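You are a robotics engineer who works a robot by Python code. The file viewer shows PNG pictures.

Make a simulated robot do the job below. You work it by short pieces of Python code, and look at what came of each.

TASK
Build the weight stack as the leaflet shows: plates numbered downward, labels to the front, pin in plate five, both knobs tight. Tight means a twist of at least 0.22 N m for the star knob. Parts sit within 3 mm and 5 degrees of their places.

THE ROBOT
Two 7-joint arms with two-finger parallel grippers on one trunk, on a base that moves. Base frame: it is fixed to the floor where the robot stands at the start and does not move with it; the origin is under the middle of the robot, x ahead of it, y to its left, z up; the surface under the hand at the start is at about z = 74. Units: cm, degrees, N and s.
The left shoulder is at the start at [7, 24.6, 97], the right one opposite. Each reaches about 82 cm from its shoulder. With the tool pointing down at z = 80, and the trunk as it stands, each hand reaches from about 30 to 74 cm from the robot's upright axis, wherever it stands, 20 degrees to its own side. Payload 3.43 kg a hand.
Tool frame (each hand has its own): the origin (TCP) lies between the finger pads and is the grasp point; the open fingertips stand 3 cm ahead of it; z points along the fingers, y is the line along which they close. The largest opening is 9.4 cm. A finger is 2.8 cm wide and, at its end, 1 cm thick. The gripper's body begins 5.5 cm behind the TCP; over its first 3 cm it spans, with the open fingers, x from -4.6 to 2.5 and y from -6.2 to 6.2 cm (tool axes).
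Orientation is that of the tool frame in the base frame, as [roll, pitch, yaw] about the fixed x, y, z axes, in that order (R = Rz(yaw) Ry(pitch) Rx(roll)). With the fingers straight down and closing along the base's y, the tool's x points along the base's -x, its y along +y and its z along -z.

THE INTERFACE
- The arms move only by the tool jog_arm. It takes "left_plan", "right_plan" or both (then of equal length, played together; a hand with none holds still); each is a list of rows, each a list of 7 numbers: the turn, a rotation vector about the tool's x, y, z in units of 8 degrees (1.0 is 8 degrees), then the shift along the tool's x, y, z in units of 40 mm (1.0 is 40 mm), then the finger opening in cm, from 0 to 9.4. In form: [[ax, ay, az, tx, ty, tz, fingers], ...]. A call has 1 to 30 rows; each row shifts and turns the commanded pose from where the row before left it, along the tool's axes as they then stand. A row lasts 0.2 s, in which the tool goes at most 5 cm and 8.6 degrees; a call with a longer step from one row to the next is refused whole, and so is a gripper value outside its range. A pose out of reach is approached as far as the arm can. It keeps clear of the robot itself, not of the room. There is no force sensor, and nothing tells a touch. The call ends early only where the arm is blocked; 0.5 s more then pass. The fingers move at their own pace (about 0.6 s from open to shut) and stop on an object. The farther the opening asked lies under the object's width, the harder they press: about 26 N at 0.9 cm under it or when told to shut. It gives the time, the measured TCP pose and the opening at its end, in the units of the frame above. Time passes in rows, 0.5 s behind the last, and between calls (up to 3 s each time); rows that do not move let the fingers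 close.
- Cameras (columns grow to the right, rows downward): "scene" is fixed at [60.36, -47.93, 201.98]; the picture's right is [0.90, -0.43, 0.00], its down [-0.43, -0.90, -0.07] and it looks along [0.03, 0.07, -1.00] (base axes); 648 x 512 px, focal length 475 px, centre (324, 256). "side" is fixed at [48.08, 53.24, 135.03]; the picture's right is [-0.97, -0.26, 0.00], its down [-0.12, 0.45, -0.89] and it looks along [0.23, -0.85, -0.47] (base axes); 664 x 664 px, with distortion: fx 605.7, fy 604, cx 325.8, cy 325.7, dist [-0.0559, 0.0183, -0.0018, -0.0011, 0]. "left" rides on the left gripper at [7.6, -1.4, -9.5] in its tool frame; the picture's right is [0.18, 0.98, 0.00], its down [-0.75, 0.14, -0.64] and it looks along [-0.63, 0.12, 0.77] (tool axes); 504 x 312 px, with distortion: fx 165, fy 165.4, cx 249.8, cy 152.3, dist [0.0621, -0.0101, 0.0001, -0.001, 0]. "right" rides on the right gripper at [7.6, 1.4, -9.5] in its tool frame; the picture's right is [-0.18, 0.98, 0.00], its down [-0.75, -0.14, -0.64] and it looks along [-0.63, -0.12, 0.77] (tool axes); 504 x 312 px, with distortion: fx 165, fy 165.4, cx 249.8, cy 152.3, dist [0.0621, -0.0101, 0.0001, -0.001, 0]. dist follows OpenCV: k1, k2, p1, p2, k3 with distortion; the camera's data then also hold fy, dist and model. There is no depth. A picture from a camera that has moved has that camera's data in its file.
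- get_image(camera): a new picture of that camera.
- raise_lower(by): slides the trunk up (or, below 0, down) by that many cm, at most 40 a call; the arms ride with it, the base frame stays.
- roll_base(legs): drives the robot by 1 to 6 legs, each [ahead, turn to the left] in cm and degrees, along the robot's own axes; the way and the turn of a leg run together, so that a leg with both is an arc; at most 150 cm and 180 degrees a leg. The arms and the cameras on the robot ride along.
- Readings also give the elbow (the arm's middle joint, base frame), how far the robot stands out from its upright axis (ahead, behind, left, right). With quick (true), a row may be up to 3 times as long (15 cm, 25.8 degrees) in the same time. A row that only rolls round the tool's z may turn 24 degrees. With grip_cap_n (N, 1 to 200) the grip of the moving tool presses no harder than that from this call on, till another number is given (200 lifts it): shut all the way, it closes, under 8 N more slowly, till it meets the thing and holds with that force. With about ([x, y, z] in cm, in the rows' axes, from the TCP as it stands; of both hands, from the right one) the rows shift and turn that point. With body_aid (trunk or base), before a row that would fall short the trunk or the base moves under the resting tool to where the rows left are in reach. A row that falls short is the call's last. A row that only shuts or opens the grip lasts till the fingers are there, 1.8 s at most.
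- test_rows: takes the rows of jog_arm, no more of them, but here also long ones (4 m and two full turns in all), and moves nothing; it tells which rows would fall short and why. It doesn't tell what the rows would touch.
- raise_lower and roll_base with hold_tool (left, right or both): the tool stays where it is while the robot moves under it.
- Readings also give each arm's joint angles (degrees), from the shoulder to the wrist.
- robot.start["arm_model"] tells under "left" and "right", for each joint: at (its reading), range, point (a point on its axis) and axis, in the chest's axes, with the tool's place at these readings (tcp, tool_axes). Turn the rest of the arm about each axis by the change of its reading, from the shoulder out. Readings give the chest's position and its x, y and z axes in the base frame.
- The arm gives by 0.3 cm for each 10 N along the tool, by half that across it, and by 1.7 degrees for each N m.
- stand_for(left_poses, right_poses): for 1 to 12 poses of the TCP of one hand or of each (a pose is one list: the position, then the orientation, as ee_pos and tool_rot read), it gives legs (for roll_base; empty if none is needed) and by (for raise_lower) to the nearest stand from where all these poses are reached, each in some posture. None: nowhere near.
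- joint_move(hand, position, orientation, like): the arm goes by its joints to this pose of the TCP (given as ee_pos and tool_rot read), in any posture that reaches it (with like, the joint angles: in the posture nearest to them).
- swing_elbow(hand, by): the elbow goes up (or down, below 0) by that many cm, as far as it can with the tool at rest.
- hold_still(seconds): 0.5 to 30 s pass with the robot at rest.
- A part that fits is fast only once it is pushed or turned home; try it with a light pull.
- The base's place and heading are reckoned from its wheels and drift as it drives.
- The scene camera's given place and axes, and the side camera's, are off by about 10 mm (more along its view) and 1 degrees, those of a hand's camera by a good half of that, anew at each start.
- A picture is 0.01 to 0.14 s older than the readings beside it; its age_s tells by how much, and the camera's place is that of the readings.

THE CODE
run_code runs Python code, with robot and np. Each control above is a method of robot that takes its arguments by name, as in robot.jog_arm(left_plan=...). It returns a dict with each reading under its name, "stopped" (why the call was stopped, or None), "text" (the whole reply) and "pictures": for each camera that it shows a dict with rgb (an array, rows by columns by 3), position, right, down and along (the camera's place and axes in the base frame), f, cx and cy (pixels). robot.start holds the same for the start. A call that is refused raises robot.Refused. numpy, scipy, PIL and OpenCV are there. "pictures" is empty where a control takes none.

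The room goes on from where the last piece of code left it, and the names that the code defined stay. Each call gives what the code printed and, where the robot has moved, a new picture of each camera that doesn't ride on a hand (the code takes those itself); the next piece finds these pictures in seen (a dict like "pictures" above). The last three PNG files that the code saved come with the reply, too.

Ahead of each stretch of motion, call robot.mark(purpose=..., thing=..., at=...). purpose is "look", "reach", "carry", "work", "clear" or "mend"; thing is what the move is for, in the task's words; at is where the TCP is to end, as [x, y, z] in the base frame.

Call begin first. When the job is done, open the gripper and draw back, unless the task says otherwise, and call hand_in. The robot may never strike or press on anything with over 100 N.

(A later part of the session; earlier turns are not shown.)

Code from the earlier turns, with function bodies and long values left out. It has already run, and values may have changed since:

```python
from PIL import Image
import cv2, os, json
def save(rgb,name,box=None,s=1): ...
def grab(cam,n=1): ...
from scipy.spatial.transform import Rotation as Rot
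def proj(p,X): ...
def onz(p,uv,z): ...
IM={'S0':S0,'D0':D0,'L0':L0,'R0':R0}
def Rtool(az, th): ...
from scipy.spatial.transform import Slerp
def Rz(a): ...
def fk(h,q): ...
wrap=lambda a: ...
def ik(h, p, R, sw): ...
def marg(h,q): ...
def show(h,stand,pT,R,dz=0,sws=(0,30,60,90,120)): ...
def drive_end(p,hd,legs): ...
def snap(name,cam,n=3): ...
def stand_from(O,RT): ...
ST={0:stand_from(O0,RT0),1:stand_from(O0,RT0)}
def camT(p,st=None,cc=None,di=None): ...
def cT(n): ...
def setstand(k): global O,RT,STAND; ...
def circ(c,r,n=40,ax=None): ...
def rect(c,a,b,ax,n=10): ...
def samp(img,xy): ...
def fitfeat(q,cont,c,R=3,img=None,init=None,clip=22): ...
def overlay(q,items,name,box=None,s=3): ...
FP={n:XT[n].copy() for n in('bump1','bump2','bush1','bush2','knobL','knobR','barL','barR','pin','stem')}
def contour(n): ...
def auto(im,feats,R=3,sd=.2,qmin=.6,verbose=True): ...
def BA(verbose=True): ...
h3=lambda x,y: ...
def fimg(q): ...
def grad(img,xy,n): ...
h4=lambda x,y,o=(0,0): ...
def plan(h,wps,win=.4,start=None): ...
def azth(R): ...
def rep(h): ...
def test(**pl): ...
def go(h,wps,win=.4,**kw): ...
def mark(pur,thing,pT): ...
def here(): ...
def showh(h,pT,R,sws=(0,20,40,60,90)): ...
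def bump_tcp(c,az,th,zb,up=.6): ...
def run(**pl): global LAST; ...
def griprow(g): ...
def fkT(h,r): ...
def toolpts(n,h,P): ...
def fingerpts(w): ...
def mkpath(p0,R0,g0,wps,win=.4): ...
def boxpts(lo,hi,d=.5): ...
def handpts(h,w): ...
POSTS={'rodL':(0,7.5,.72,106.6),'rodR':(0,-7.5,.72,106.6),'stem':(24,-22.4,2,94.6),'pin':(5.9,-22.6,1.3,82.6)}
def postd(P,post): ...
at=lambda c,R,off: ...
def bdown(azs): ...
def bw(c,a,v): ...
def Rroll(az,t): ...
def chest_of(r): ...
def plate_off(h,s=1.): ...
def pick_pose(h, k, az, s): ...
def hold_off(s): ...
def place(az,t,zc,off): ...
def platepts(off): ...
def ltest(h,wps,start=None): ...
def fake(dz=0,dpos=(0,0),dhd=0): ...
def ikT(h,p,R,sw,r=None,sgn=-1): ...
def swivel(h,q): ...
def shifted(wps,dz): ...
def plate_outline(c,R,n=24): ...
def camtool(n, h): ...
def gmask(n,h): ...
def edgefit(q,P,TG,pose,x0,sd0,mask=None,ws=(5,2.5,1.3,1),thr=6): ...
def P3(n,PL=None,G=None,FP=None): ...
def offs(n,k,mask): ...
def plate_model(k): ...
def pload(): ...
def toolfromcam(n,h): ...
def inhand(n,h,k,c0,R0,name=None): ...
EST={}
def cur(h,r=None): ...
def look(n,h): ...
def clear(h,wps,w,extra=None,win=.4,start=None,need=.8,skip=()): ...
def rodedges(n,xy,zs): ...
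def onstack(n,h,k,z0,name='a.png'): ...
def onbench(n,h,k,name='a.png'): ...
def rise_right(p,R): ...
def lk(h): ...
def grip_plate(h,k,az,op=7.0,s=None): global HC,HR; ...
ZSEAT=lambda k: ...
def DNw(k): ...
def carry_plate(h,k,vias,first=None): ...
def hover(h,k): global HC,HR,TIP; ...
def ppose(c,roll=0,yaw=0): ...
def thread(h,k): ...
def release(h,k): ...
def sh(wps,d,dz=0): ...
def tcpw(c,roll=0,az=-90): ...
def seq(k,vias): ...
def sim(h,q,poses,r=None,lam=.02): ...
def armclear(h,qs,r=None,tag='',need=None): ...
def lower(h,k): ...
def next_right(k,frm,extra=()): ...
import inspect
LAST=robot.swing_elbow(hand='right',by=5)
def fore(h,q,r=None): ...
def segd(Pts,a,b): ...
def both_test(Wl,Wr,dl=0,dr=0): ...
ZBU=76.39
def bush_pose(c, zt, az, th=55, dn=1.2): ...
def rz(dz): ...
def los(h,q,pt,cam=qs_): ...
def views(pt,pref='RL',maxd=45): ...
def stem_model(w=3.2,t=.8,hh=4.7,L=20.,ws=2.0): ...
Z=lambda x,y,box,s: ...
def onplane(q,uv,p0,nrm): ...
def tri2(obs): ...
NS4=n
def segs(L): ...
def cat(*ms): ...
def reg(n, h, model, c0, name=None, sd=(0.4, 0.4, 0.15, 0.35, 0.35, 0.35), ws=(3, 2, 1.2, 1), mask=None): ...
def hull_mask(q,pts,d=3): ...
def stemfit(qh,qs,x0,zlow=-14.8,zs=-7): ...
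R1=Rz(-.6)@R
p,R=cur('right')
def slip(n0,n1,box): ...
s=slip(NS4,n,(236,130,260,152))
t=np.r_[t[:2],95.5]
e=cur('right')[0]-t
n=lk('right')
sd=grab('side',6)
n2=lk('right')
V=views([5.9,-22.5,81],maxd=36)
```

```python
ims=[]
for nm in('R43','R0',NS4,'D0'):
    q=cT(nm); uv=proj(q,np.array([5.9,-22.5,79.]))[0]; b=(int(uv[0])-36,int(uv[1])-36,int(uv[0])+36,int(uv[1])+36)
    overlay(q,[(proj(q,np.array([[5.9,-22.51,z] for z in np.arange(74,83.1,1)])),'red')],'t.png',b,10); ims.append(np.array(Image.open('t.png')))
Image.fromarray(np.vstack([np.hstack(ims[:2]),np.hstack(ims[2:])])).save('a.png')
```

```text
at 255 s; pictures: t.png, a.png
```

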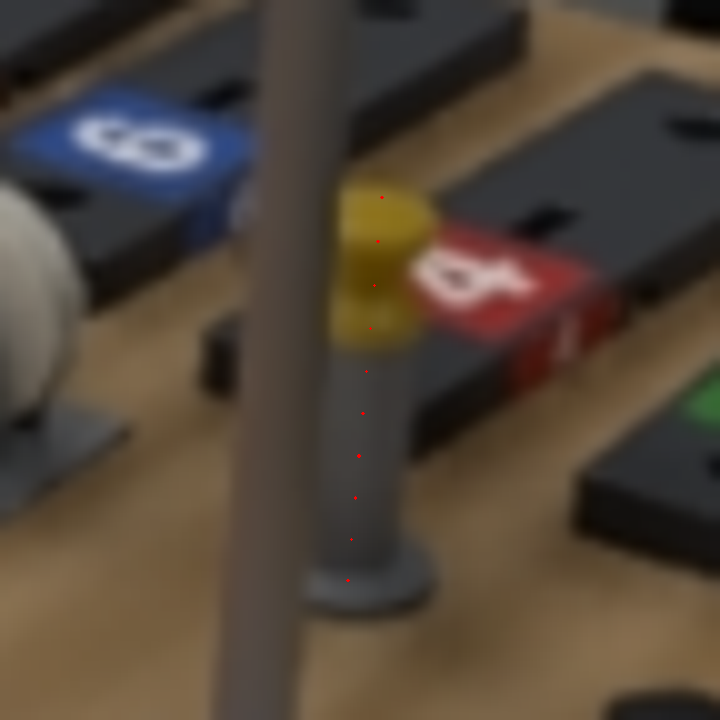

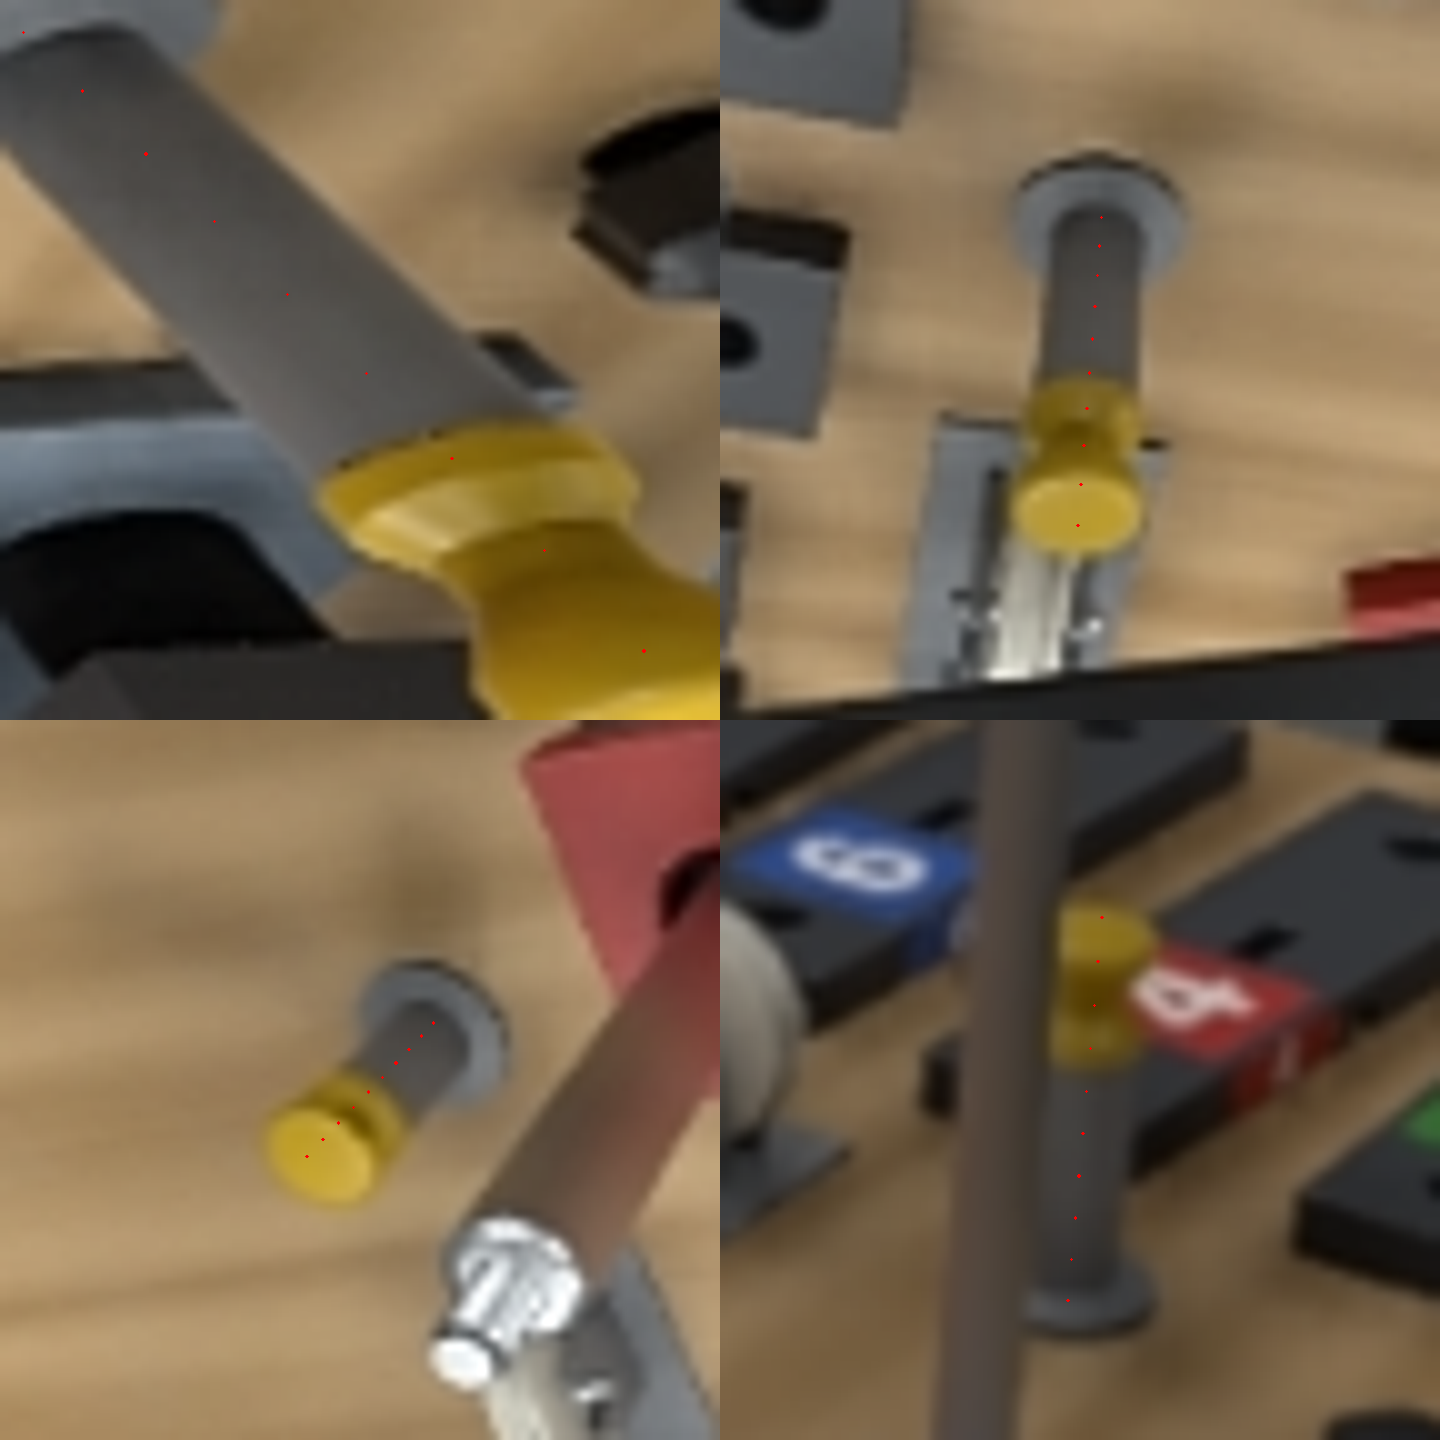

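```python
print([l for l in LAST['text'].split('\n') if 'trunk' in l])
F=fake(15); TH=47
# left: held still while the trunk rises = in the chest's frame it sinks
pL,RL=cur('left'); qL=sim('left',LAST['left_joint angles'],[(pL+[0,0,15-d],RL) for d in np.linspace(0,15,8)],F)[-1]; print('left after',qL.round(0))
pb,Rb=bush_pose(FP['bush1'],ZBU,10,TH)
W=[(pb+[0,0,3.5],Rb,None,18),(pb,Rb,None,10),(pb+[0,0,4],Rb,None,10),(*bush_pose([1,18],92,15,TH),None,22),(*bush_pose([1,14],109.5,10,TH),None,22)]
for rod,az2 in ((-7.5,-15),(7.5,0)):
    W2=W+[(*bush_pose([0,rod+3],110.5,az2,TH),None,22),(*bush_pose([0,rod],110,az2,TH),None,10),(*bush_pose([0,rod],93.6,az2,TH),None,10)]
    ps,_=mkpath(pL,RL,0,W2); armclear('left',sim('left',qL,ps,F),F,tag=str(rod))
pR,RR=cur('right'); pR=pR+[0,0,15]; COR=np.array([-1.4,0,3.])
for th,az in((55,-180),(60,-180),(55,-150)):
    Rp=Rtool(az,th); pp=at([5.9,-22.5,80.25],Rp,COR); Ri=Rtool(-180,th-90)
    W=[(np.array([6,-12,108]),Rtool(az,15),None,22),(pp+[0,0,12],Rp,None,22),(pp+[0,0,4],Rp,None,15),(pp,Rp,None,8)]
    ps,_=mkpath(pR,RR,0,W); qs=sim('right',LAST['right_joint angles'],ps,F); armclear('right',qs,F,tag='pick %d %d'%(th,az))
    W2=[(pp+[0,0,7],Rp,None,10),(np.array([-5,-19,92]),Rtool(-180,10),None,20),(at([-10.5,-8,84.5],Ri,COR),Ri,None,20),(at([-9.8,0,82.9],Ri,COR),Ri,None,10)]
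    ps2,_=mkpath(pp,Rp,0,W2); qs2=sim('right',qs[-1],ps2,F); armclear('right',qs2,F,tag='  front'); print('   ',[x.round(1) for x in fore('right',qs2[-1],F)])
    ps3,_=mkpath(*ps2[-1],0,[(at([-3.05,0,82.9],Ri,COR),Ri,None,5)]); armclear('right',sim('right',qs2[-1],ps3,F),F,tag='  in')
```

```text
['trunk travel left (down, up): [-68.3, 15.7]']
left after [116.  17.  40. 116. -77. -57. -43.]
-7.5 arm {} joint margin [ 38.   7.  74.  12.  16.  80. 119.] end q [  95.  -16.   60.  102. -121.  -80.  -44.] elb [-11.  25. 126.]
7.5 arm {} joint margin [ 37.  17.  83.  11.  16.  80. 130.] end q [ 111.   -6.   47.  120. -119.  -80.  -21.] elb [-12.  30. 134.]
pick 55 -180 arm {} joint margin [ 30.  53. 101.  20. 126.  42.  71.] end q [  77.   30.   37.   44.    6. -120.   50.] elb [ -1. -26. 117.]
  front arm {} joint margin [39. 53. 86.  1. 25. 38.  0.] end q [  54.   30.   61.  129. -129. -126.  172.] elb [ -5. -27. 109.]
    [array([-23.6,   0. , 100.1]), array([ -5.3, -26.8, 108.8]), array([-28.2, -19.6, 125.3])]
  in arm {} joint margin [107.  54.  86.  15.  33.  39.   1.] end q [  63.   34.   61.  126. -131. -110.  160.] elb [ -3. -28. 113.]
pick 60 -180 arm {} joint margin [ 30.  47. 101.  20. 126.  28.  71.] end q [  70.   24.   36.   29.   20. -136.   56.] elb [ -2. -24. 114.]
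  front arm {} joint margin [38. 48. 91.  1. 30. 30.  0.] end q [  64.   28.   56.  131. -123. -117.  172.] elb [ -3. -25. 112.]
    [array([-22. ,   0. , 101.2]), array([ -2.9, -25.4, 112.1]), array([-28.2, -19.6, 125.3])]
  in arm {} joint margin [99. 52. 90. 13. 39. 48.  1.] end q [  71.   33.   57.  127. -125. -103.  158.] elb [ -2. -27. 115.]
pick 55 -150 arm {} joint margin [ 31.  47. 100.  20. 126.  42.  72.] end q [  81.   24.   36.   54.  -15. -117.   39.] elb [ -0. -23. 118.]
  front arm {} joint margin [41. 48. 87.  1. 27. 38.  0.] end q [  54.   30.   60.  129. -129. -126.  172.] elb [ -5. -27. 109.]
    [array([-23.6,   0. , 100.1]), array([ -5.3, -26.8, 108.8]), array([-28.2, -19.6, 125.3])]
  in arm {} joint margin [107.  54.  86.  15.  33.  39.   1.] end q [  63.   34.   61.  126. -131. -110.  160.] elb [ -3. -28. 113.]
at 255 s; pictures: none, as the robot has not moved
```

```python
Rx=lambda a:Rot.from_euler('x',a,degrees=True).as_matrix()
def pintry(F,q0,p0,R0,th,az,phi,typ):
    if typ=='A': Rp=Rtool(az,th); C=COR; Ri=Rx(phi)@Rtool(-180,th-90)
    else: Rp=Rtool(az,-th); C=COR*[-1,1,1]; Ri=Rx(phi)@Rtool(0,90-th)
    pp=at([5.9,-22.5,80.25],Rp,C)
    W=[(pp+[0,0,12],Rp,None,22),(pp+[0,0,4],Rp,None,15),(pp,Rp,None,8)]
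    ps,_=mkpath(p0,R0,0,W); qs=sim('right',q0,ps,F); Rm=Slerp([0,1],Rot.from_matrix([Rp,Ri]))(.6).as_matrix()
    W2=[(pp+[0,0,7],Rp,None,10),(np.array([-3,-16,90]),Rm,None,20),(at([-10,-7,84.5],Ri,C),Ri,None,20),(at([-9.8,0,82.9],Ri,C),Ri,None,10)]
    ps2,_=mkpath(pp,Rp,0,W2); qs2=sim('right',qs[-1],ps2,F); ps3,_=mkpath(*ps2[-1],0,[(at([-3.05,0,82.9],Ri,C),Ri,None,5)]); qs3=sim('right',qs2[-1],ps3,F)
    mm=np.array([marg('right',q) for q in qs+qs2+qs3]).min(0); w,e,s=fore('right',qs2[-1],F)
    print(typ,th,az,phi,'rows',len(ps),len(ps2),'margin',mm.round(0),'pick',qs[-1].round(0),'front',qs2[-1].round(0),'w',w.round(0),'e',e.round(0))
for phi in(-40,-20,20,40,60): pintry(F,LAST['right_joint angles'],pR,RR,60,-180,phi,'A')
print('step back')
for dz in(0,8):
    F2=fake(dz,(-9,-1.5),-13.9); p0=np.array([2,-8,105.]); q0=ikT('right',p0,RR,50,F2)
    for phi in(-20,0,20,40): pintry(F2,q0,p0,RR,55,-180,phi,'A')
```

```text
A 60 -180 -40 rows 16 22 margin [ 31.   7. 100.  15.  86.  28.   2.] pick [  70.   24.   37.   29.   19. -136.   56.] front [  86.  -16.   41.  105.  -63. -115.  169.] w [-22.  12.  97.] e [ -4.  -4. 121.]
A 60 -180 -20 rows 16 22 margin [31. 32. 61.  7. 54.  0.  1.] pick [  70.   24.   37.   29.   19. -136.   56.] front [  31.   26.   86.  120. -102. -164.  171.] w [-22.   6. 100.] e [-12. -26. 102.]
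A 60 -180 20 rows 16 22 margin [31. 47. 86.  1.  1. 28.  0.] pick [  70.   24.   37.   29.   19. -136.   56.] front [  65.   40.   48.  136. -156.  -94.  172.] w [-22.  -6. 100.] e [ -4. -31. 114.]
A 60 -180 40 rows 16 22 margin [ 25.   0. 100.   2.   1.  28.  71.] pick [  70.   24.   37.   29.   19. -136.   56.] front [ 131.  146.  -19.  135. -161.  -35.   66.] w [-20. -14.  97.] e [-41. -38. 107.]
A 60 -180 60 rows 16 23 margin [ 29.   1. 100.  10.  43.  28.  71.] pick [  70.   24.   37.   29.   19. -136.   56.] front [ 130.  145.  -20.  126. -121.   -6.   21.] w [-22. -16.  92.] e [-41. -39. 108.]
step back
A 55 -180 -20 rows 15 22 margin [15.  7. 90. 13. 38.  1. 29.] pick [  89.   13.   51.   36.   29. -163.   89.] front [130. -16.  51. 119. -73. -77. 143.] w [-24.   6.  99.] e [-21. -13. 126.]
A 55 -180 0 rows 15 21 margin [11.  7. 92.  5. 53.  1.  6.] pick [  89.   13.   51.   36.   29. -163.   89.] front [143. -16.  45. 130. -99. -48. 161.] w [-24.  -0. 100.] e [-25. -14. 131.]
A 55 -180 20 rows 15 22 margin [15.  7. 90.  1. 37.  1. 83.] pick [  89.   13.   51.   36.   29. -163.   89.] front [123.  11.  44. 138.  18.  62. -40.] w [-24.  -6.  99.] e [-18. -27. 124.]
A 55 -180 40 rows 15 22 margin [18.  7. 92.  2.  4.  1. 69.] pick [  89.   13.   51.   36.   29. -163.   89.] front [ 144.  -12.   17.  138.  160.  -52. -102.] w [-19. -14.  98.] e [-24. -16. 131.]
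A 55 -180 -20 rows 15 22 margin [31.  7. 72. 17. 20.  2. 19.] pick [  74.  -11.  -71.   19.  142. -162.   69.] front [110. -16.  46. 112. -85. -86. 151.] w [-24.   6.  99.] e [-17. -14. 126.]
A 55 -180 0 rows 15 21 margin [28.  7. 72. 10. 20.  2.  3.] pick [  74.  -11.  -71.   19.  142. -162.   69.] front [ 117.  -12.   40.  122. -109.  -66.  167.] w [-24.  -0. 100.] e [-17. -16. 129.]
A 55 -180 20 rows 15 22 margin [32.  7. 72.  7. 20.  2. 91.] pick [  74.  -11.  -71.   19.  142. -162.   69.] front [102.  14.  42. 129.   1.  71. -46.] w [-24.  -6.  99.] e [-14. -28. 122.]
A 55 -180 40 rows 15 22 margin [35.  8. 72.  8.  1.  2.  7.] pick [  74.  -11.  -71.   19.  142. -162.   69.] front [ 118.   -4.   14.  127.  163.  -60. -118.] w [-19. -15.  96.] e [-16. -21. 129.]
at 255 s; pictures: none, as the robot has not moved
```

```python
for az in(-90,-120):
  for th in(55,60):
    for phi in(-15,0,20): pintry(F,LAST['right_joint angles'],pR,RR,th,az,phi,'B')
```

```text
B 55 -90 -15 rows 21 27 margin [ 1.  2. 85.  1.  2. 32. 71.] pick [164. 131.   3.  84. -46. -88. -75.] front [ 169.  145.  -62.  133. -162. -127.  -64.] w [-23.  -1. 102.] e [-28. -34. 100.]
B 55 -90 0 rows 21 25 margin [ 3. -3. 92.  1.  2. 49. 71.] pick [164. 131.   3.  84. -46. -88. -75.] front [ 162.  147.  -49.  137. -162. -110.  -76.] w [-20.  -3. 104.] e [-31. -35. 100.]
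B 55 -90 20 rows 21 24 margin [  6.   1. 100.   1.   2.  76.  63.] pick [164. 131.   3.  84. -46. -88. -75.] front [ 151.  143.  -34.  139. -162.  -78.  -89.] w [-18.  -8. 102.] e [-33. -38. 103.]
B 60 -90 -15 rows 22 27 margin [ 0.  1. 85.  2.  1. 31. 71.] pick [166. 134.   4.  79. -42. -93. -77.] front [ 170.  146.  -62.  131. -163. -124.  -65.] w [-23.  -1. 101.] e [-28. -34. 100.]
B 60 -90 0 rows 22 25 margin [ 1.  1. 87.  1.  1. 51. 71.] pick [166. 134.   4.  79. -42. -93. -77.] front [ 169.  146.  -59.  133. -163. -112.  -67.] w [-21.  -1. 102.] e [-28. -34. 100.]
B 60 -90 20 rows 22 24 margin [  4.   0. 100.   1.   6.  71.  63.] pick [166. 134.   4.  79. -42. -93. -77.] front [ 151.  144.  -33.  139. -158.  -79.  -91.] w [-17.  -8. 103.] e [-34. -37. 103.]
B 55 -120 -15 rows 18 29 margin [ 1.  2. 84.  0.  2. 32. 70.] pick [146. 145.  18. 102. -67. -61. -64.] front [ 169.  145.  -62.  133. -162. -126.  -64.] w [-23.  -1. 102.] e [-28. -34. 100.]
B 55 -120 0 rows 18 28 margin [ 6.  0. 94.  0.  1. 51. 70.] pick [146. 145.  18. 102. -67. -61. -64.] front [ 164.  147.  -52.  136. -163. -111.  -72.] w [-20.  -2. 103.] e [-30. -34. 100.]
B 55 -120 20 rows 18 26 margin [ 10.   0. 100.   1.   0.  85.  64.] pick [146. 145.  18. 102. -67. -61. -64.] front [ 151.  143.  -35.  139. -164.  -77.  -89.] w [-18.  -8. 102.] e [-34. -37. 103.]
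B 60 -120 -15 rows 19 29 margin [ 1.  0. 85.  0.  1. 31. 70.] pick [146. 147.  18.  99. -59. -62. -72.] front [ 169.  146.  -62.  132. -163. -124.  -66.] w [-23.  -1. 101.] e [-28. -34. 100.]
B 60 -120 0 rows 19 28 margin [ 3.  0. 89.  0.  1. 51. 70.] pick [146. 147.  18.  99. -59. -62. -72.] front [ 167.  147.  -56.  134. -163. -112.  -69.] w [-21.  -1. 102.] e [-29. -34. 100.]
B 60 -120 20 rows 19 26 margin [ 11.   0. 100.   0.   1.  86.  66.] pick [146. 147.  18.  99. -59. -62. -72.] front [ 151.  144.  -36.  138. -163.  -78.  -88.] w [-18.  -7. 102.] e [-34. -37. 103.]
at 255 s; pictures: none, as the robot has not moved
```

```python
print([l for l in LAST['text'].split('\n') if 'stands out' in l or 'robot x' in l]); print(ST)
sc=grab('scene',3); qq=camT(sc); save(sc['rgb'],'a.png',(0,0,330,512),2.5)
for nm,xy,z in(('grey',(33,262),45),('grey',(35,300),45),('grey0',(33,262),0),('dumb',(205,150),8),('dumb',(130,138),8),('dumb',(10,143),8),('tape',(213,160),0),('tape',(158,163),0)): print(nm,onz(qq,np.array(xy,float),z)[0].round(0))
```

```text
['robot x, y, heading: [23.06, -21.1, -8.4]', 'stands out: [48.7, 27.2, 42.8, 47.0]']
{0: array([ 60.66, -39.03, -22.07]), 1: array([ 59.99, -39.04, -22.34]), 2: array([ 59.91, -39.12, -22.3 ]), 3: array([ 59.96, -39.12, -22.35])}
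grey [-91.   5.  45.]
grey [-90.  -8.  45.]
grey0 [-117.    9.    0.]
dumb [-40.  50.   8.]
dumb [-71.  57.   8.]
dumb [-121.   58.    8.]
tape [-39.  48.   0.]
tape [-62.  48.   0.]
at 255 s; pictures: a.png
```

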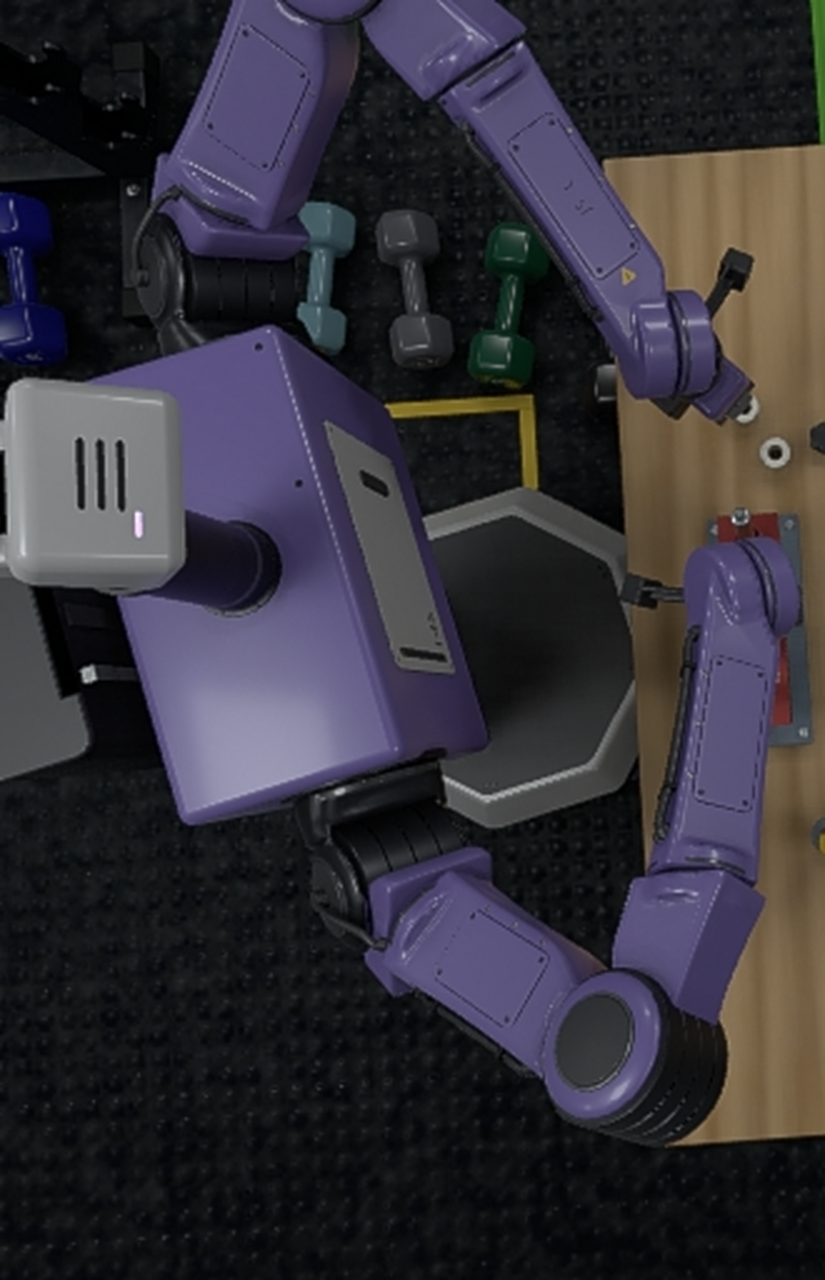

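```python
def simdrive(h,q,p,R,back=11,turn=-13.9,dz=0,n=12):
    for t in np.linspace(0,1,n+1)[1:]:
        a=np.radians(13.9+turn*t/2); F=fake(dz*t,(-back*t*np.cos(a),-back*t*np.sin(a)),turn*t); q=sim(h,q,[(p,R)],F)[-1]
    return q,F
pR,RR=cur('right'); CB=COR*[-1,1,1]
for th,az in((55,-90),(55,-120),(55,-60)):
    Rp=Rtool(az,-th); pp=at([5.9,-22.5,80.25],Rp,CB); Ri=Rtool(0,90-th); Rm=Slerp([0,1],Rot.from_matrix([RR,Rp]))(.35).as_matrix()
    W=[(pR+[0,0,5.5],RR,None,14),(np.array([9,-1.5,101]),RR,None,20),(np.array([12,-14,97]),Rm,None,22),(pp+[0,0,5],Rp,None,20)]
    try: clear('right',W,5,need=.5)
    except Exception as e: print(e)
    ps,_=mkpath(pR,RR,0,W); qs=sim('right',LAST['right_joint angles'],ps); armclear('right',qs,tag='to pin %d'%az)
    q,F2=simdrive('right',qs[-1],*ps[-1]); print('   after drive',q.round(0),[x.round(0) for x in fore('right',q,F2)])
    Rm=Slerp([0,1],Rot.from_matrix([Rp,Ri]))(.55).as_matrix()
    W2=[(pp,Rp,None,8),(pp+[0,0,7],Rp,None,10),(np.array([-4,-19,90]),Rm,None,20),(at([-10,-7,84.5],Ri,CB),Ri,None,20),(at([-9.8,0,82.9],Ri,CB),Ri,None,10)]
    ps2,_=mkpath(*ps[-1],0,W2); qs2=sim('right',q,ps2,F2); armclear('right',qs2,F2,tag='   front'); print('   ',len(ps),len(ps2),[x.round(0) for x in fore('right',qs2[-1],F2)])
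    ps3,_=mkpath(*ps2[-1],0,[(at([-3.05,0,82.9],Ri,CB),Ri,None,5)]); armclear('right',sim('right',qs2[-1],ps3,F2),F2,tag='   in')
pL,RL=cur('left'); qL,F2=simdrive('left',LAST['left_joint angles'],pL,RL); print('left after',qL.round(0))
for az in(10,-10):
  pb,Rb=bush_pose(FP['bush1'],ZBU,az,TH)
  W=[(pb+[0,0,3.5],Rb,None,18),(pb,Rb,None,10),(pb+[0,0,4],Rb,None,10),(*bush_pose([0,18],92,az,TH),None,22),(*bush_pose([0,14],109.5,az,TH),None,22)]
  for rod,az2 in ((-7.5,-15),(7.5,-5)):
    W2=W+[(*bush_pose([0,rod+3],110.5,az2,TH),None,22),(*bush_pose([0,rod],110,az2,TH),None,10),(*bush_pose([0,rod],93.6,az2,TH),None,10)]
    ps,_=mkpath(pL,RL,0,W2); armclear('left',sim('left',qL,ps,F2),F2,tag=str((az,rod)))
```

```text
clearance {'fingers-rodL': (2.61, 0), 'fingers-rodR': (1.88, 3), 'fingers-stem': (0.33, 2), 'body-rodL': (1.81, 0), 'body-rodR': (1.19, 3), 'camera-rodR': (0.14, 7), 'fingers-pin': (2.91, 19)}
too close: ['fingers-stem', 'camera-rodR']
to pin -90 arm {} joint margin [ 26.  31.  98.  20. 106.  74.  69.] end q [140. 116.  35. 109. -30. -90. -54.] elb [-27. -47. 100.]
   after drive [109.  45.  36.  70.  24. -77. -90.] [array([  6., -40.,  99.]), array([-23., -43., 115.]), array([-45., -23., 110.])]
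   front arm {} joint margin [  9.   8. 109.   3. 113.  87.  10.] end q [ 157.  -15.   29.  136.    5.   16. -162.] elb [-32. -14. 135.]
    20 29 [array([-21.,  -8., 104.]), array([-32., -14., 135.]), array([-45., -23., 110.])]
   in arm {} joint margin [ 13.   8. 118.   9. 159. 148.  10.] end q [ 148.  -15.   22.  123.    1.   11. -162.] elb [-28. -15. 132.]
clearance {'fingers-rodL': (2.61, 0), 'fingers-rodR': (1.88, 3), 'fingers-stem': (0.34, 2), 'body-rodL': (1.81, 0), 'body-rodR': (1.19, 3), 'camera-rodR': (-1.0, 6), 'fingers-pin': (2.89, 16)}
too close: ['fingers-stem', 'camera-rodR']
to pin -120 arm {} joint margin [26.  7. 98. 10. 87. 77. 69.] end q [138. 140.  43. 128. -61. -78. -30.] elb [-35. -42.  93.]
   after drive [117.  62.  37.  97.  -1. -33. -80.] [array([ -3., -37.,  99.]), array([-30., -48., 115.]), array([-45., -23., 110.])]
   front arm {} joint margin [ 12.   9. 105.   2. 103. 130.   1.] end q [ 155.  -14.   29.  137.   11.   21. -171.] elb [-31. -15. 134.]
    17 31 [array([-21.,  -8., 103.]), array([-31., -15., 134.]), array([-45., -23., 110.])]
   in arm {} joint margin [ 16.   9. 118.   8. 154. 143.   1.] end q [ 147.  -14.   23.  124.    7.   16. -171.] elb [-27. -15. 132.]
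clearance {'fingers-rodL': (2.61, 0), 'fingers-rodR': (1.89, 3), 'fingers-stem': (0.34, 2), 'body-rodL': (1.81, 0), 'body-rodR': (1.17, 3), 'camera-rodR': (0.67, 7), 'fingers-pin': (2.89, 23)}
too close: ['fingers-stem']
to pin -60 arm {} joint margin [ 26.  57.  95.  20. 117.  61.  69.] end q [ 116.   83.   44.   92.   -1. -103.  -80.] elb [-16. -46. 111.]
   after drive [  88.   25.   55.   28.   35. -131.  -76.] [array([ 15., -37.,  99.]), array([-18., -34., 108.]), array([-45., -23., 110.])]
   front arm {} joint margin [34. 23. 89.  7. 59. 23. 73.] end q [126.   0.  48. 127. -99. -67. -27.] elb [-20. -21. 126.]
    24 26 [array([-24.,   0., 100.]), array([-20., -21., 126.]), array([-45., -23., 110.])]
   in arm {} joint margin [ 44.  23.  99.  17.  65.  97. 132.] end q [123.   3.  46. 117. -99. -61. -40.] elb [-19. -23. 124.]
left after [135.  38.  40. 111. -51. -77. -58.]
(10, -7.5) arm {} joint margin [18. 23. 80. 13. 25. 89. 91.] end q [129.   0.  55. 107. -99. -58. -58.] elb [-21.  24. 127.]
(10, 7.5) arm {} joint margin [17. 46. 89. 13. 25. 89. 93.] end q [ 133.   23.   48.  125. -106.  -64.  -52.] elb [-23.  35. 127.]
(-10, -7.5) arm {} joint margin [14. 17. 86. 11.  7. 89. 81.] end q [137.  -6.  49. 107. -97. -48. -56.] elb [-24.  21. 130.]
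(-10, 7.5) arm {} joint margin [13. 40. 96. 11.  7. 89. 82.] end q [ 139.   17.   42.  125. -107.  -56.  -49.] elb [-25.  32. 130.]
at 255 s; pictures: none, as the robot has not moved
```

```python
for th,az in((55,-90),(55,-80),(50,-80),(55,-70)):
    Rp=Rtool(az,-th); pp=at([5.9,-22.5,80.25],Rp,CB); Ri=Rtool(0,90-th); Rm=Slerp([0,1],Rot.from_matrix([RR,Rp]))(.45).as_matrix()
    W=[(pR+[0,0,6],RR,None,14),(np.array([6,-1.5,108]),RR,None,20),(np.array([9,-15,103]),Rm,None,22),(pp+[0,0,5],Rp,None,20)]
    try: clear('right',W,5,need=.5)
    except Exception as e: print(e)
    ps,_=mkpath(pR,RR,0,W); qs=sim('right',LAST['right_joint angles'],ps); armclear('right',qs,tag='to pin %d %d'%(th,az))
    q,F2=simdrive('right',qs[-1],*ps[-1]); print('   after drive',q.round(0),[x.round(0) for x in fore('right',q,F2)])
    W2=[(pp,Rp,None,8),(pp+[0,0,7],Rp,None,10),(np.array([-1,-21,91]),Rtool(az+35,-5),None,20),(at([-10,-8,85],Ri,CB),Ri,None,20),(at([-9.8,0,82.9],Ri,CB),Ri,None,10)]
    ps2,_=mkpath(*ps[-1],0,W2); qs2=sim('right',q,ps2,F2); armclear('right',qs2,F2,tag='   front'); print('   ',len(ps),len(ps2),[x.round(0) for x in fore('right',qs2[-1],F2)],'j6',np.array(qs2)[::2,5].round(0))
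    ps3,_=mkpath(*ps2[-1],0,[(at([-3.05,0,82.9],Ri,CB),Ri,None,5)]); armclear('right',sim('right',qs2[-1],ps3,F2),F2,tag='   in')
```

```text
clearance {'fingers-rodL': (2.61, 0), 'fingers-rodR': (1.75, 3), 'fingers-stem': (0.36, 2), 'body-rodL': (1.81, 0), 'body-rodR': (1.39, 2), 'fingers-pin': (2.91, 19)}
too close: ['fingers-stem']
to pin 55 -90 arm {} joint margin [ 22.  26.  95.  18. 115.  68.  69.] end q [147. 121.  33. 109. -33. -96. -49.] elb [-27. -46.  98.]
   after drive [109.  44.  35.  70.  26. -77. -91.] [array([  6., -40.,  99.]), array([-23., -42., 115.]), array([-45., -23., 110.])]
   front arm {} joint margin [ 13.   7. 104.   5.  49.  87.  77.] end q [ 143.  -16.   43.  127. -100.  -45.  -22.] elb [-27. -14. 131.]
    20 30 [array([-24.,   0., 100.]), array([-27., -14., 131.]), array([-45., -23., 110.])] j6 [-76. -76. -76. -77. -75. -71. -66. -62. -51. -36. -18. -16. -34. -39. -44.]
   in arm {} joint margin [ 27.   7. 105.  17.  64. 119. 136.] end q [138. -14.  36. 117. -98. -39. -36.] elb [-25. -15. 129.]
clearance {'fingers-rodL': (2.61, 0), 'fingers-rodR': (1.74, 3), 'fingers-stem': (0.35, 2), 'body-rodL': (1.81, 0), 'body-rodR': (1.4, 3), 'fingers-pin': (2.9, 21)}
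too close: ['fingers-stem']
to pin 55 -80 arm {} joint margin [ 22.  39.  94.  20. 120.  68.  69.] end q [145. 107.  28. 103. -22. -96. -60.] elb [-24. -47. 103.]
   after drive [104.  39.  37.  59.  30. -92. -89.] [array([  9., -39.,  99.]), array([-21., -40., 114.]), array([-45., -23., 110.])]
   front arm {} joint margin [ 13.   7. 104.   5.  49.  72.  78.] end q [ 143.  -16.   43.  127. -100.  -45.  -22.] elb [-27. -13. 131.]
    22 29 [array([-24.,   0., 100.]), array([-27., -13., 131.]), array([-45., -23., 110.])] j6 [-92. -91. -91. -92. -88. -80. -73. -66. -53. -35. -12. -28. -37. -42. -45.]
   in arm {} joint margin [ 27.   7. 105.  17.  64. 119. 136.] end q [138. -14.  36. 117. -98. -39. -36.] elb [-25. -15. 129.]
clearance {'fingers-rodL': (2.61, 0), 'fingers-rodR': (1.74, 3), 'fingers-stem': (0.36, 2), 'body-rodL': (1.81, 0), 'body-rodR': (1.39, 2), 'fingers-pin': (2.9, 20)}
too close: ['fingers-stem']
to pin 50 -80 arm {} joint margin [ 22.  41.  94.  20. 120.  68.  69.] end q [142. 106.  31. 106. -26. -94. -58.] elb [-23. -48. 104.]
   after drive [106.  40.  39.  63.  21. -87. -87.] [array([  9., -38., 100.]), array([-22., -41., 115.]), array([-45., -23., 110.])]
   front arm {} joint margin [ 12.   7. 103.   4.  45.  77.  81.] end q [ 139.  -16.   44.  129. -103.  -55.  -14.] elb [-25. -13. 130.]
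    21 29 [array([-25.,   0.,  99.]), array([-25., -13., 130.]), array([-45., -23., 110.])] j6 [-87. -86. -86. -87. -85. -79. -73. -66. -52. -35. -11. -36. -46. -52. -55.]
   in arm {} joint margin [ 31.   7. 104.  16.  59. 109. 146.] end q [ 136.  -13.   37.  119. -105.  -48.  -26.] elb [-24. -15. 128.]
clearance {'fingers-rodL': (2.61, 0), 'fingers-rodR': (1.74, 3), 'fingers-stem': (0.35, 2), 'body-rodL': (1.81, 0), 'body-rodR': (1.41, 2), 'fingers-pin': (2.9, 22)}
too close: ['fingers-stem']
to pin 55 -70 arm {} joint margin [ 22.  48.  93.  20. 124.  68.  69.] end q [134.  92.  29.  98.  -8. -96. -74.] elb [-19. -47. 109.]
   after drive [  97.   34.   45.   46.   32. -109.  -85.] [array([ 12., -39.,  99.]), array([-19., -38., 111.]), array([-45., -23., 110.])]
   front arm {} joint margin [ 19.   7. 102.   6.  53.  55.  76.] end q [ 143.  -16.   43.  127. -100.  -45.  -22.] elb [-27. -13. 131.]
    23 28 [array([-24.,   0., 100.]), array([-27., -13., 131.]), array([-45., -23., 110.])] j6 [-109. -108. -109. -108. -102.  -91.  -81.  -72.  -59.  -42.  -27.  -41.  -44.  -44.]
   in arm {} joint margin [ 27.   7. 105.  17.  64. 119. 136.] end q [138. -14.  36. 117. -98. -39. -36.] elb [-25. -14. 129.]
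at 255 s; pictures: none, as the robot has not moved
```

```python
THP,AZP=55,-80; Rp=Rtool(AZP,-THP); pp=at([5.9,-22.5,80.25],Rp,CB); pR,RR=cur('right'); Rm=Slerp([0,1],Rot.from_matrix([RR,Rp]))(.45).as_matrix(); R0_=Rtool(-180,0)
W=[(pR+[0,.12,6],R0_,None,14),(np.array([6,-1,108]),R0_,None,20),(np.array([9,-15,103]),Rm,None,22),(pp+[0,0,5],Rp,4.2,20)]
clear('right',W,5,need=.3); mark('reach','pin',pp); go('right',W); n=lk('right'); NP0=n; q=cT(n)
overlay(q,[proj(q,circ(np.array([5.9,-22.5,82.62]),1.2)[0]),proj(q,circ(np.array([5.9,-22.5,80.1]),1.1)[0])],'a.png'); NL0=lk('left'); save(cT(NL0)['rgb'],'b.png',None,3)
```

```text
clearance {'fingers-rodL': (2.6, 1), 'fingers-rodR': (1.97, 3), 'fingers-stem': (0.4, 0), 'body-rodL': (1.82, 0), 'body-rodR': (1.44, 2), 'fingers-pin': (2.9, 20)}
rows 21 t 260.2 chest z 110.36
right T [  6.18 -24.17  88.13] z-axis [-0.14  0.81 -0.57] y-axis [-0.99 -0.17  0.  ] w 4.21 q [144.3, 107.6, 28.2, 103.4, -21.8, -95.7, -60.2] elb [-23. -47. 103.]
at 260 s; pictures: scene, side, a.png, b.png
```

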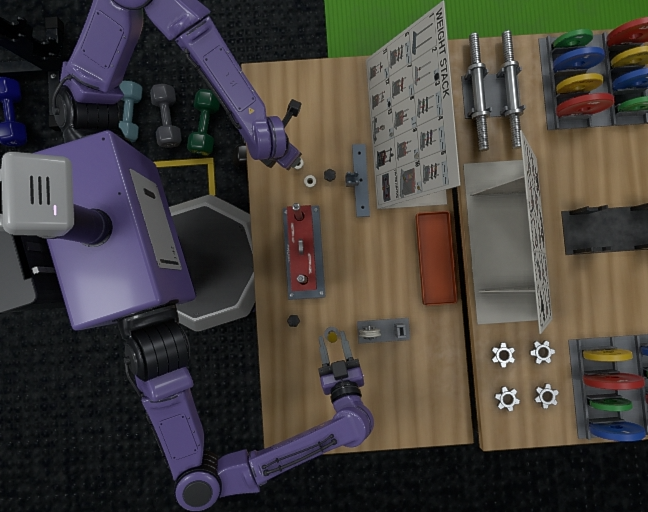

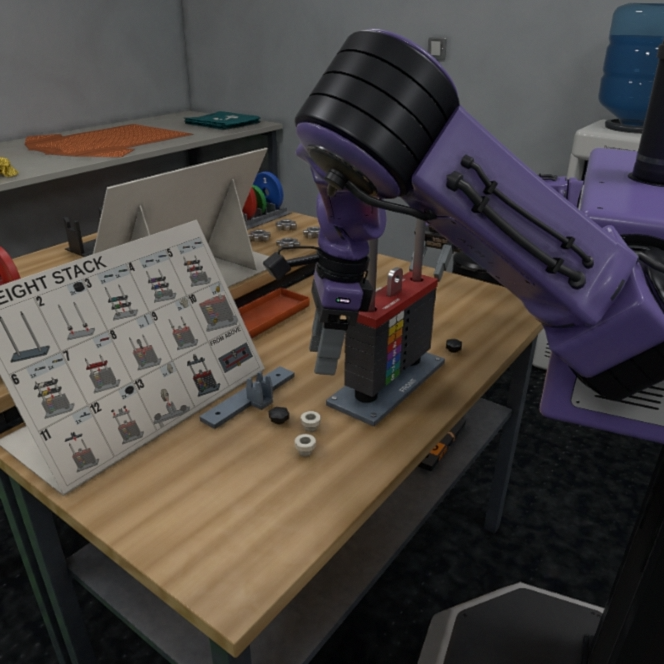

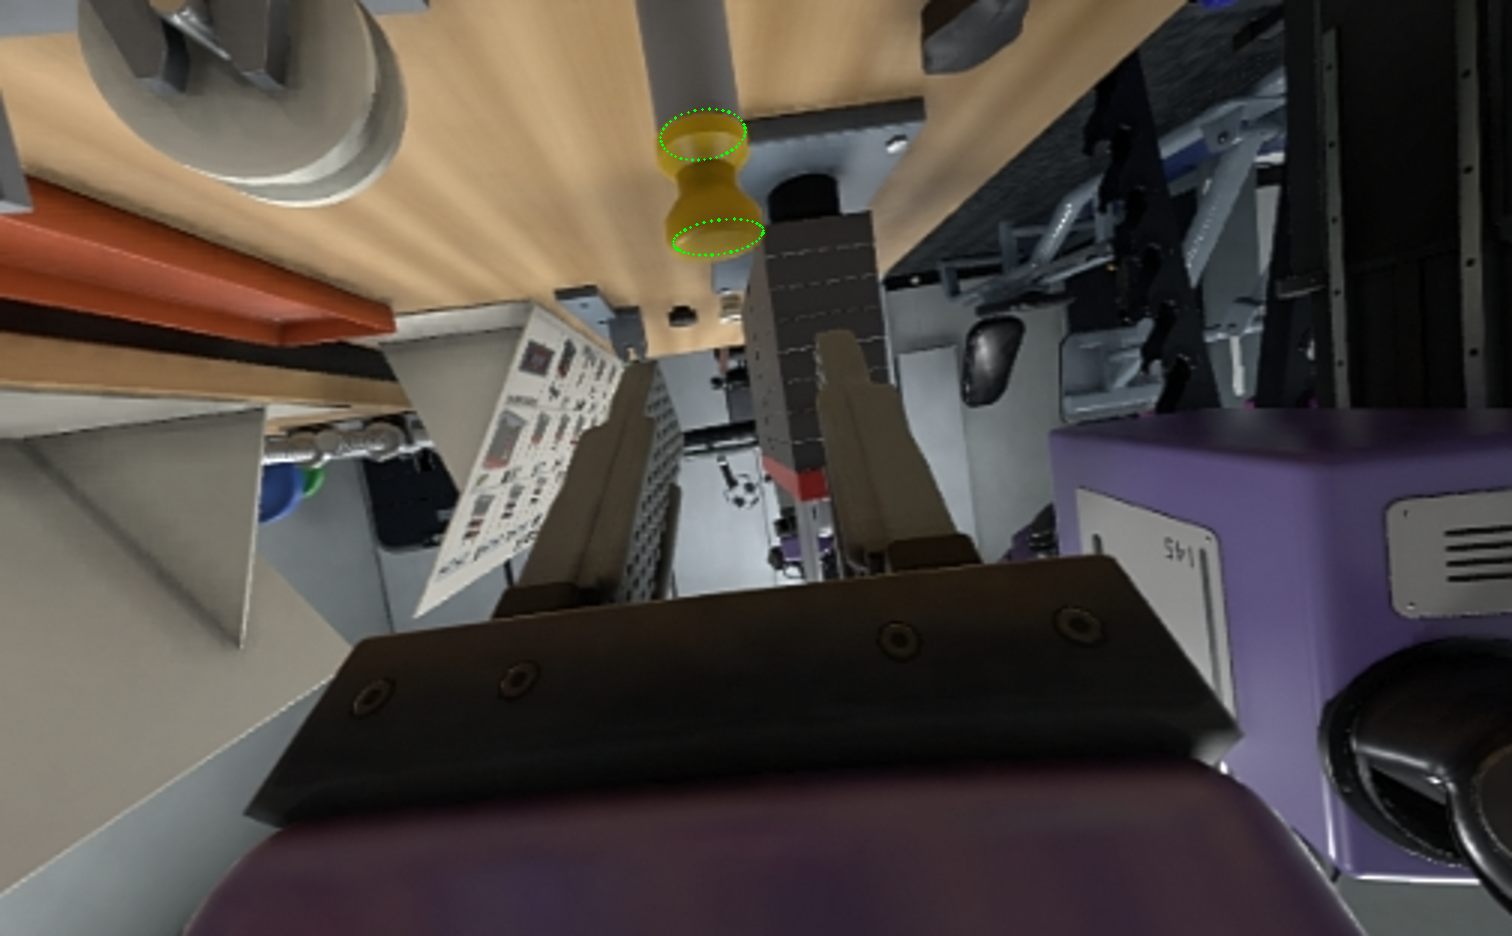

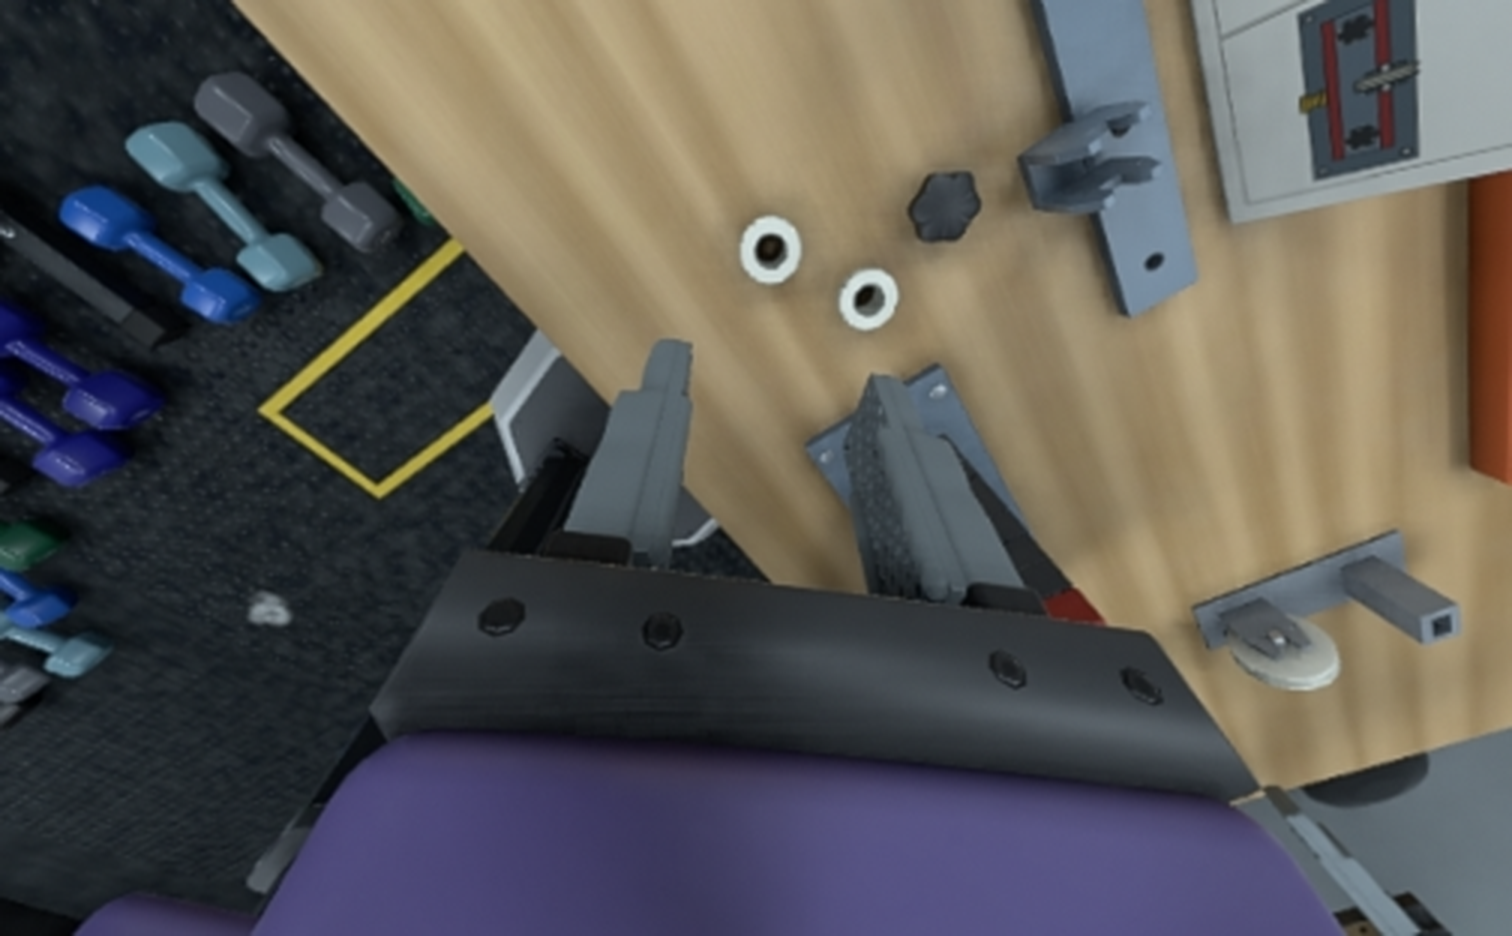

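```python
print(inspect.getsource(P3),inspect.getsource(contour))
mark('reach','bushing',bush_pose(FP['bush1'],ZBU,5,TH)[0])
LAST=robot.roll_base(legs=[[-11,-14]],hold_tool='both'); print(LAST['stopped'],[l for l in LAST['text'].split('\n') if not l.startswith(('left_','right_'))])
ST[4]=ST[3].copy(); setstand(4); EST.clear(); rep('left'); rep('right'); print(chest_of(LAST))
NP1=lk('right'); NL1=lk('left')
for nm in(NL0,NL1): auto(nm,['bush1','bush2','knobL','barR'])
overlay(cT(NP1),[proj(cT(NP1),circ(np.array([5.9,-22.5,82.62]),1.2)[0]),proj(cT(NP1),circ(np.array([5.9,-22.5,80.1]),1.1)[0])],'a.png')
```

```text
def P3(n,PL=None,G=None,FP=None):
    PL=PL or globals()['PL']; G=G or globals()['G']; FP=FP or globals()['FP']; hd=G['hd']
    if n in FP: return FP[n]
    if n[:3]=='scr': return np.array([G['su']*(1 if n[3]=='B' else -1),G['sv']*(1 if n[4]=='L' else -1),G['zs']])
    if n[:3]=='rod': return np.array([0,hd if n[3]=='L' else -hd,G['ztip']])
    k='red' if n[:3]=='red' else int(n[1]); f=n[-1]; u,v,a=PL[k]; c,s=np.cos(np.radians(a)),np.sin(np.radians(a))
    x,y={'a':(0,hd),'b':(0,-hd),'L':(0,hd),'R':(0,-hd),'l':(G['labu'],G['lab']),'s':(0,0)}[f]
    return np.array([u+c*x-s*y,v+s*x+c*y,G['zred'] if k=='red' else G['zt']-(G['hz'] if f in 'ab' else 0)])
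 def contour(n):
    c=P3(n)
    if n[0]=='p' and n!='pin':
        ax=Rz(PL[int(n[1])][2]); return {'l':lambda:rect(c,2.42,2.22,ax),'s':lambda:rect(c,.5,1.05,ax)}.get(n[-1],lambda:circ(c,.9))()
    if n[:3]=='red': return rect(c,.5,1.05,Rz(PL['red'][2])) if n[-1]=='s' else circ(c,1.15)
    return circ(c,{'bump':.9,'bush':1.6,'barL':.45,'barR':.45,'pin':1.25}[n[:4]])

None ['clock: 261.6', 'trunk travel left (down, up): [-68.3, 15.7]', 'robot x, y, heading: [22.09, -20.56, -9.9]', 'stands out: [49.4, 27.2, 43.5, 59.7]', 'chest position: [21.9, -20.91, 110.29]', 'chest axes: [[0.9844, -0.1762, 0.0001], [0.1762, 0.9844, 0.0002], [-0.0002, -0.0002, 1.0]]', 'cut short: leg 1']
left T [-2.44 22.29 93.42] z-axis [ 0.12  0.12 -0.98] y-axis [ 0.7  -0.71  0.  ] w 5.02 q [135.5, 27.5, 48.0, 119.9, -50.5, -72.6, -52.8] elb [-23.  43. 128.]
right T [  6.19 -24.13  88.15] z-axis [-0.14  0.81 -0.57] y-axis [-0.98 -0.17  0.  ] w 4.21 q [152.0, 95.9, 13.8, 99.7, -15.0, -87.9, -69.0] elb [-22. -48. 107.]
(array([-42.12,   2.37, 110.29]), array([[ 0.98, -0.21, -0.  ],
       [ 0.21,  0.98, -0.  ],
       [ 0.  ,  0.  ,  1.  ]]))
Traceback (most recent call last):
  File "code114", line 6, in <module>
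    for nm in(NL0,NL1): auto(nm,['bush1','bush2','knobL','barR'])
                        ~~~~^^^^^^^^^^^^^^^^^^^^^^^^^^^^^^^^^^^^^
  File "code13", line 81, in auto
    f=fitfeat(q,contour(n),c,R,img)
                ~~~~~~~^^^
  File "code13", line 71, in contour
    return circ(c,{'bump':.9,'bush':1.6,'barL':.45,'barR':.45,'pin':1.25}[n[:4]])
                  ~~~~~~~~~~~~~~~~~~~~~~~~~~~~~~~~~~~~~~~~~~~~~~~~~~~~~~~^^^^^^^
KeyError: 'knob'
at 262 s; pictures: scene, side
```

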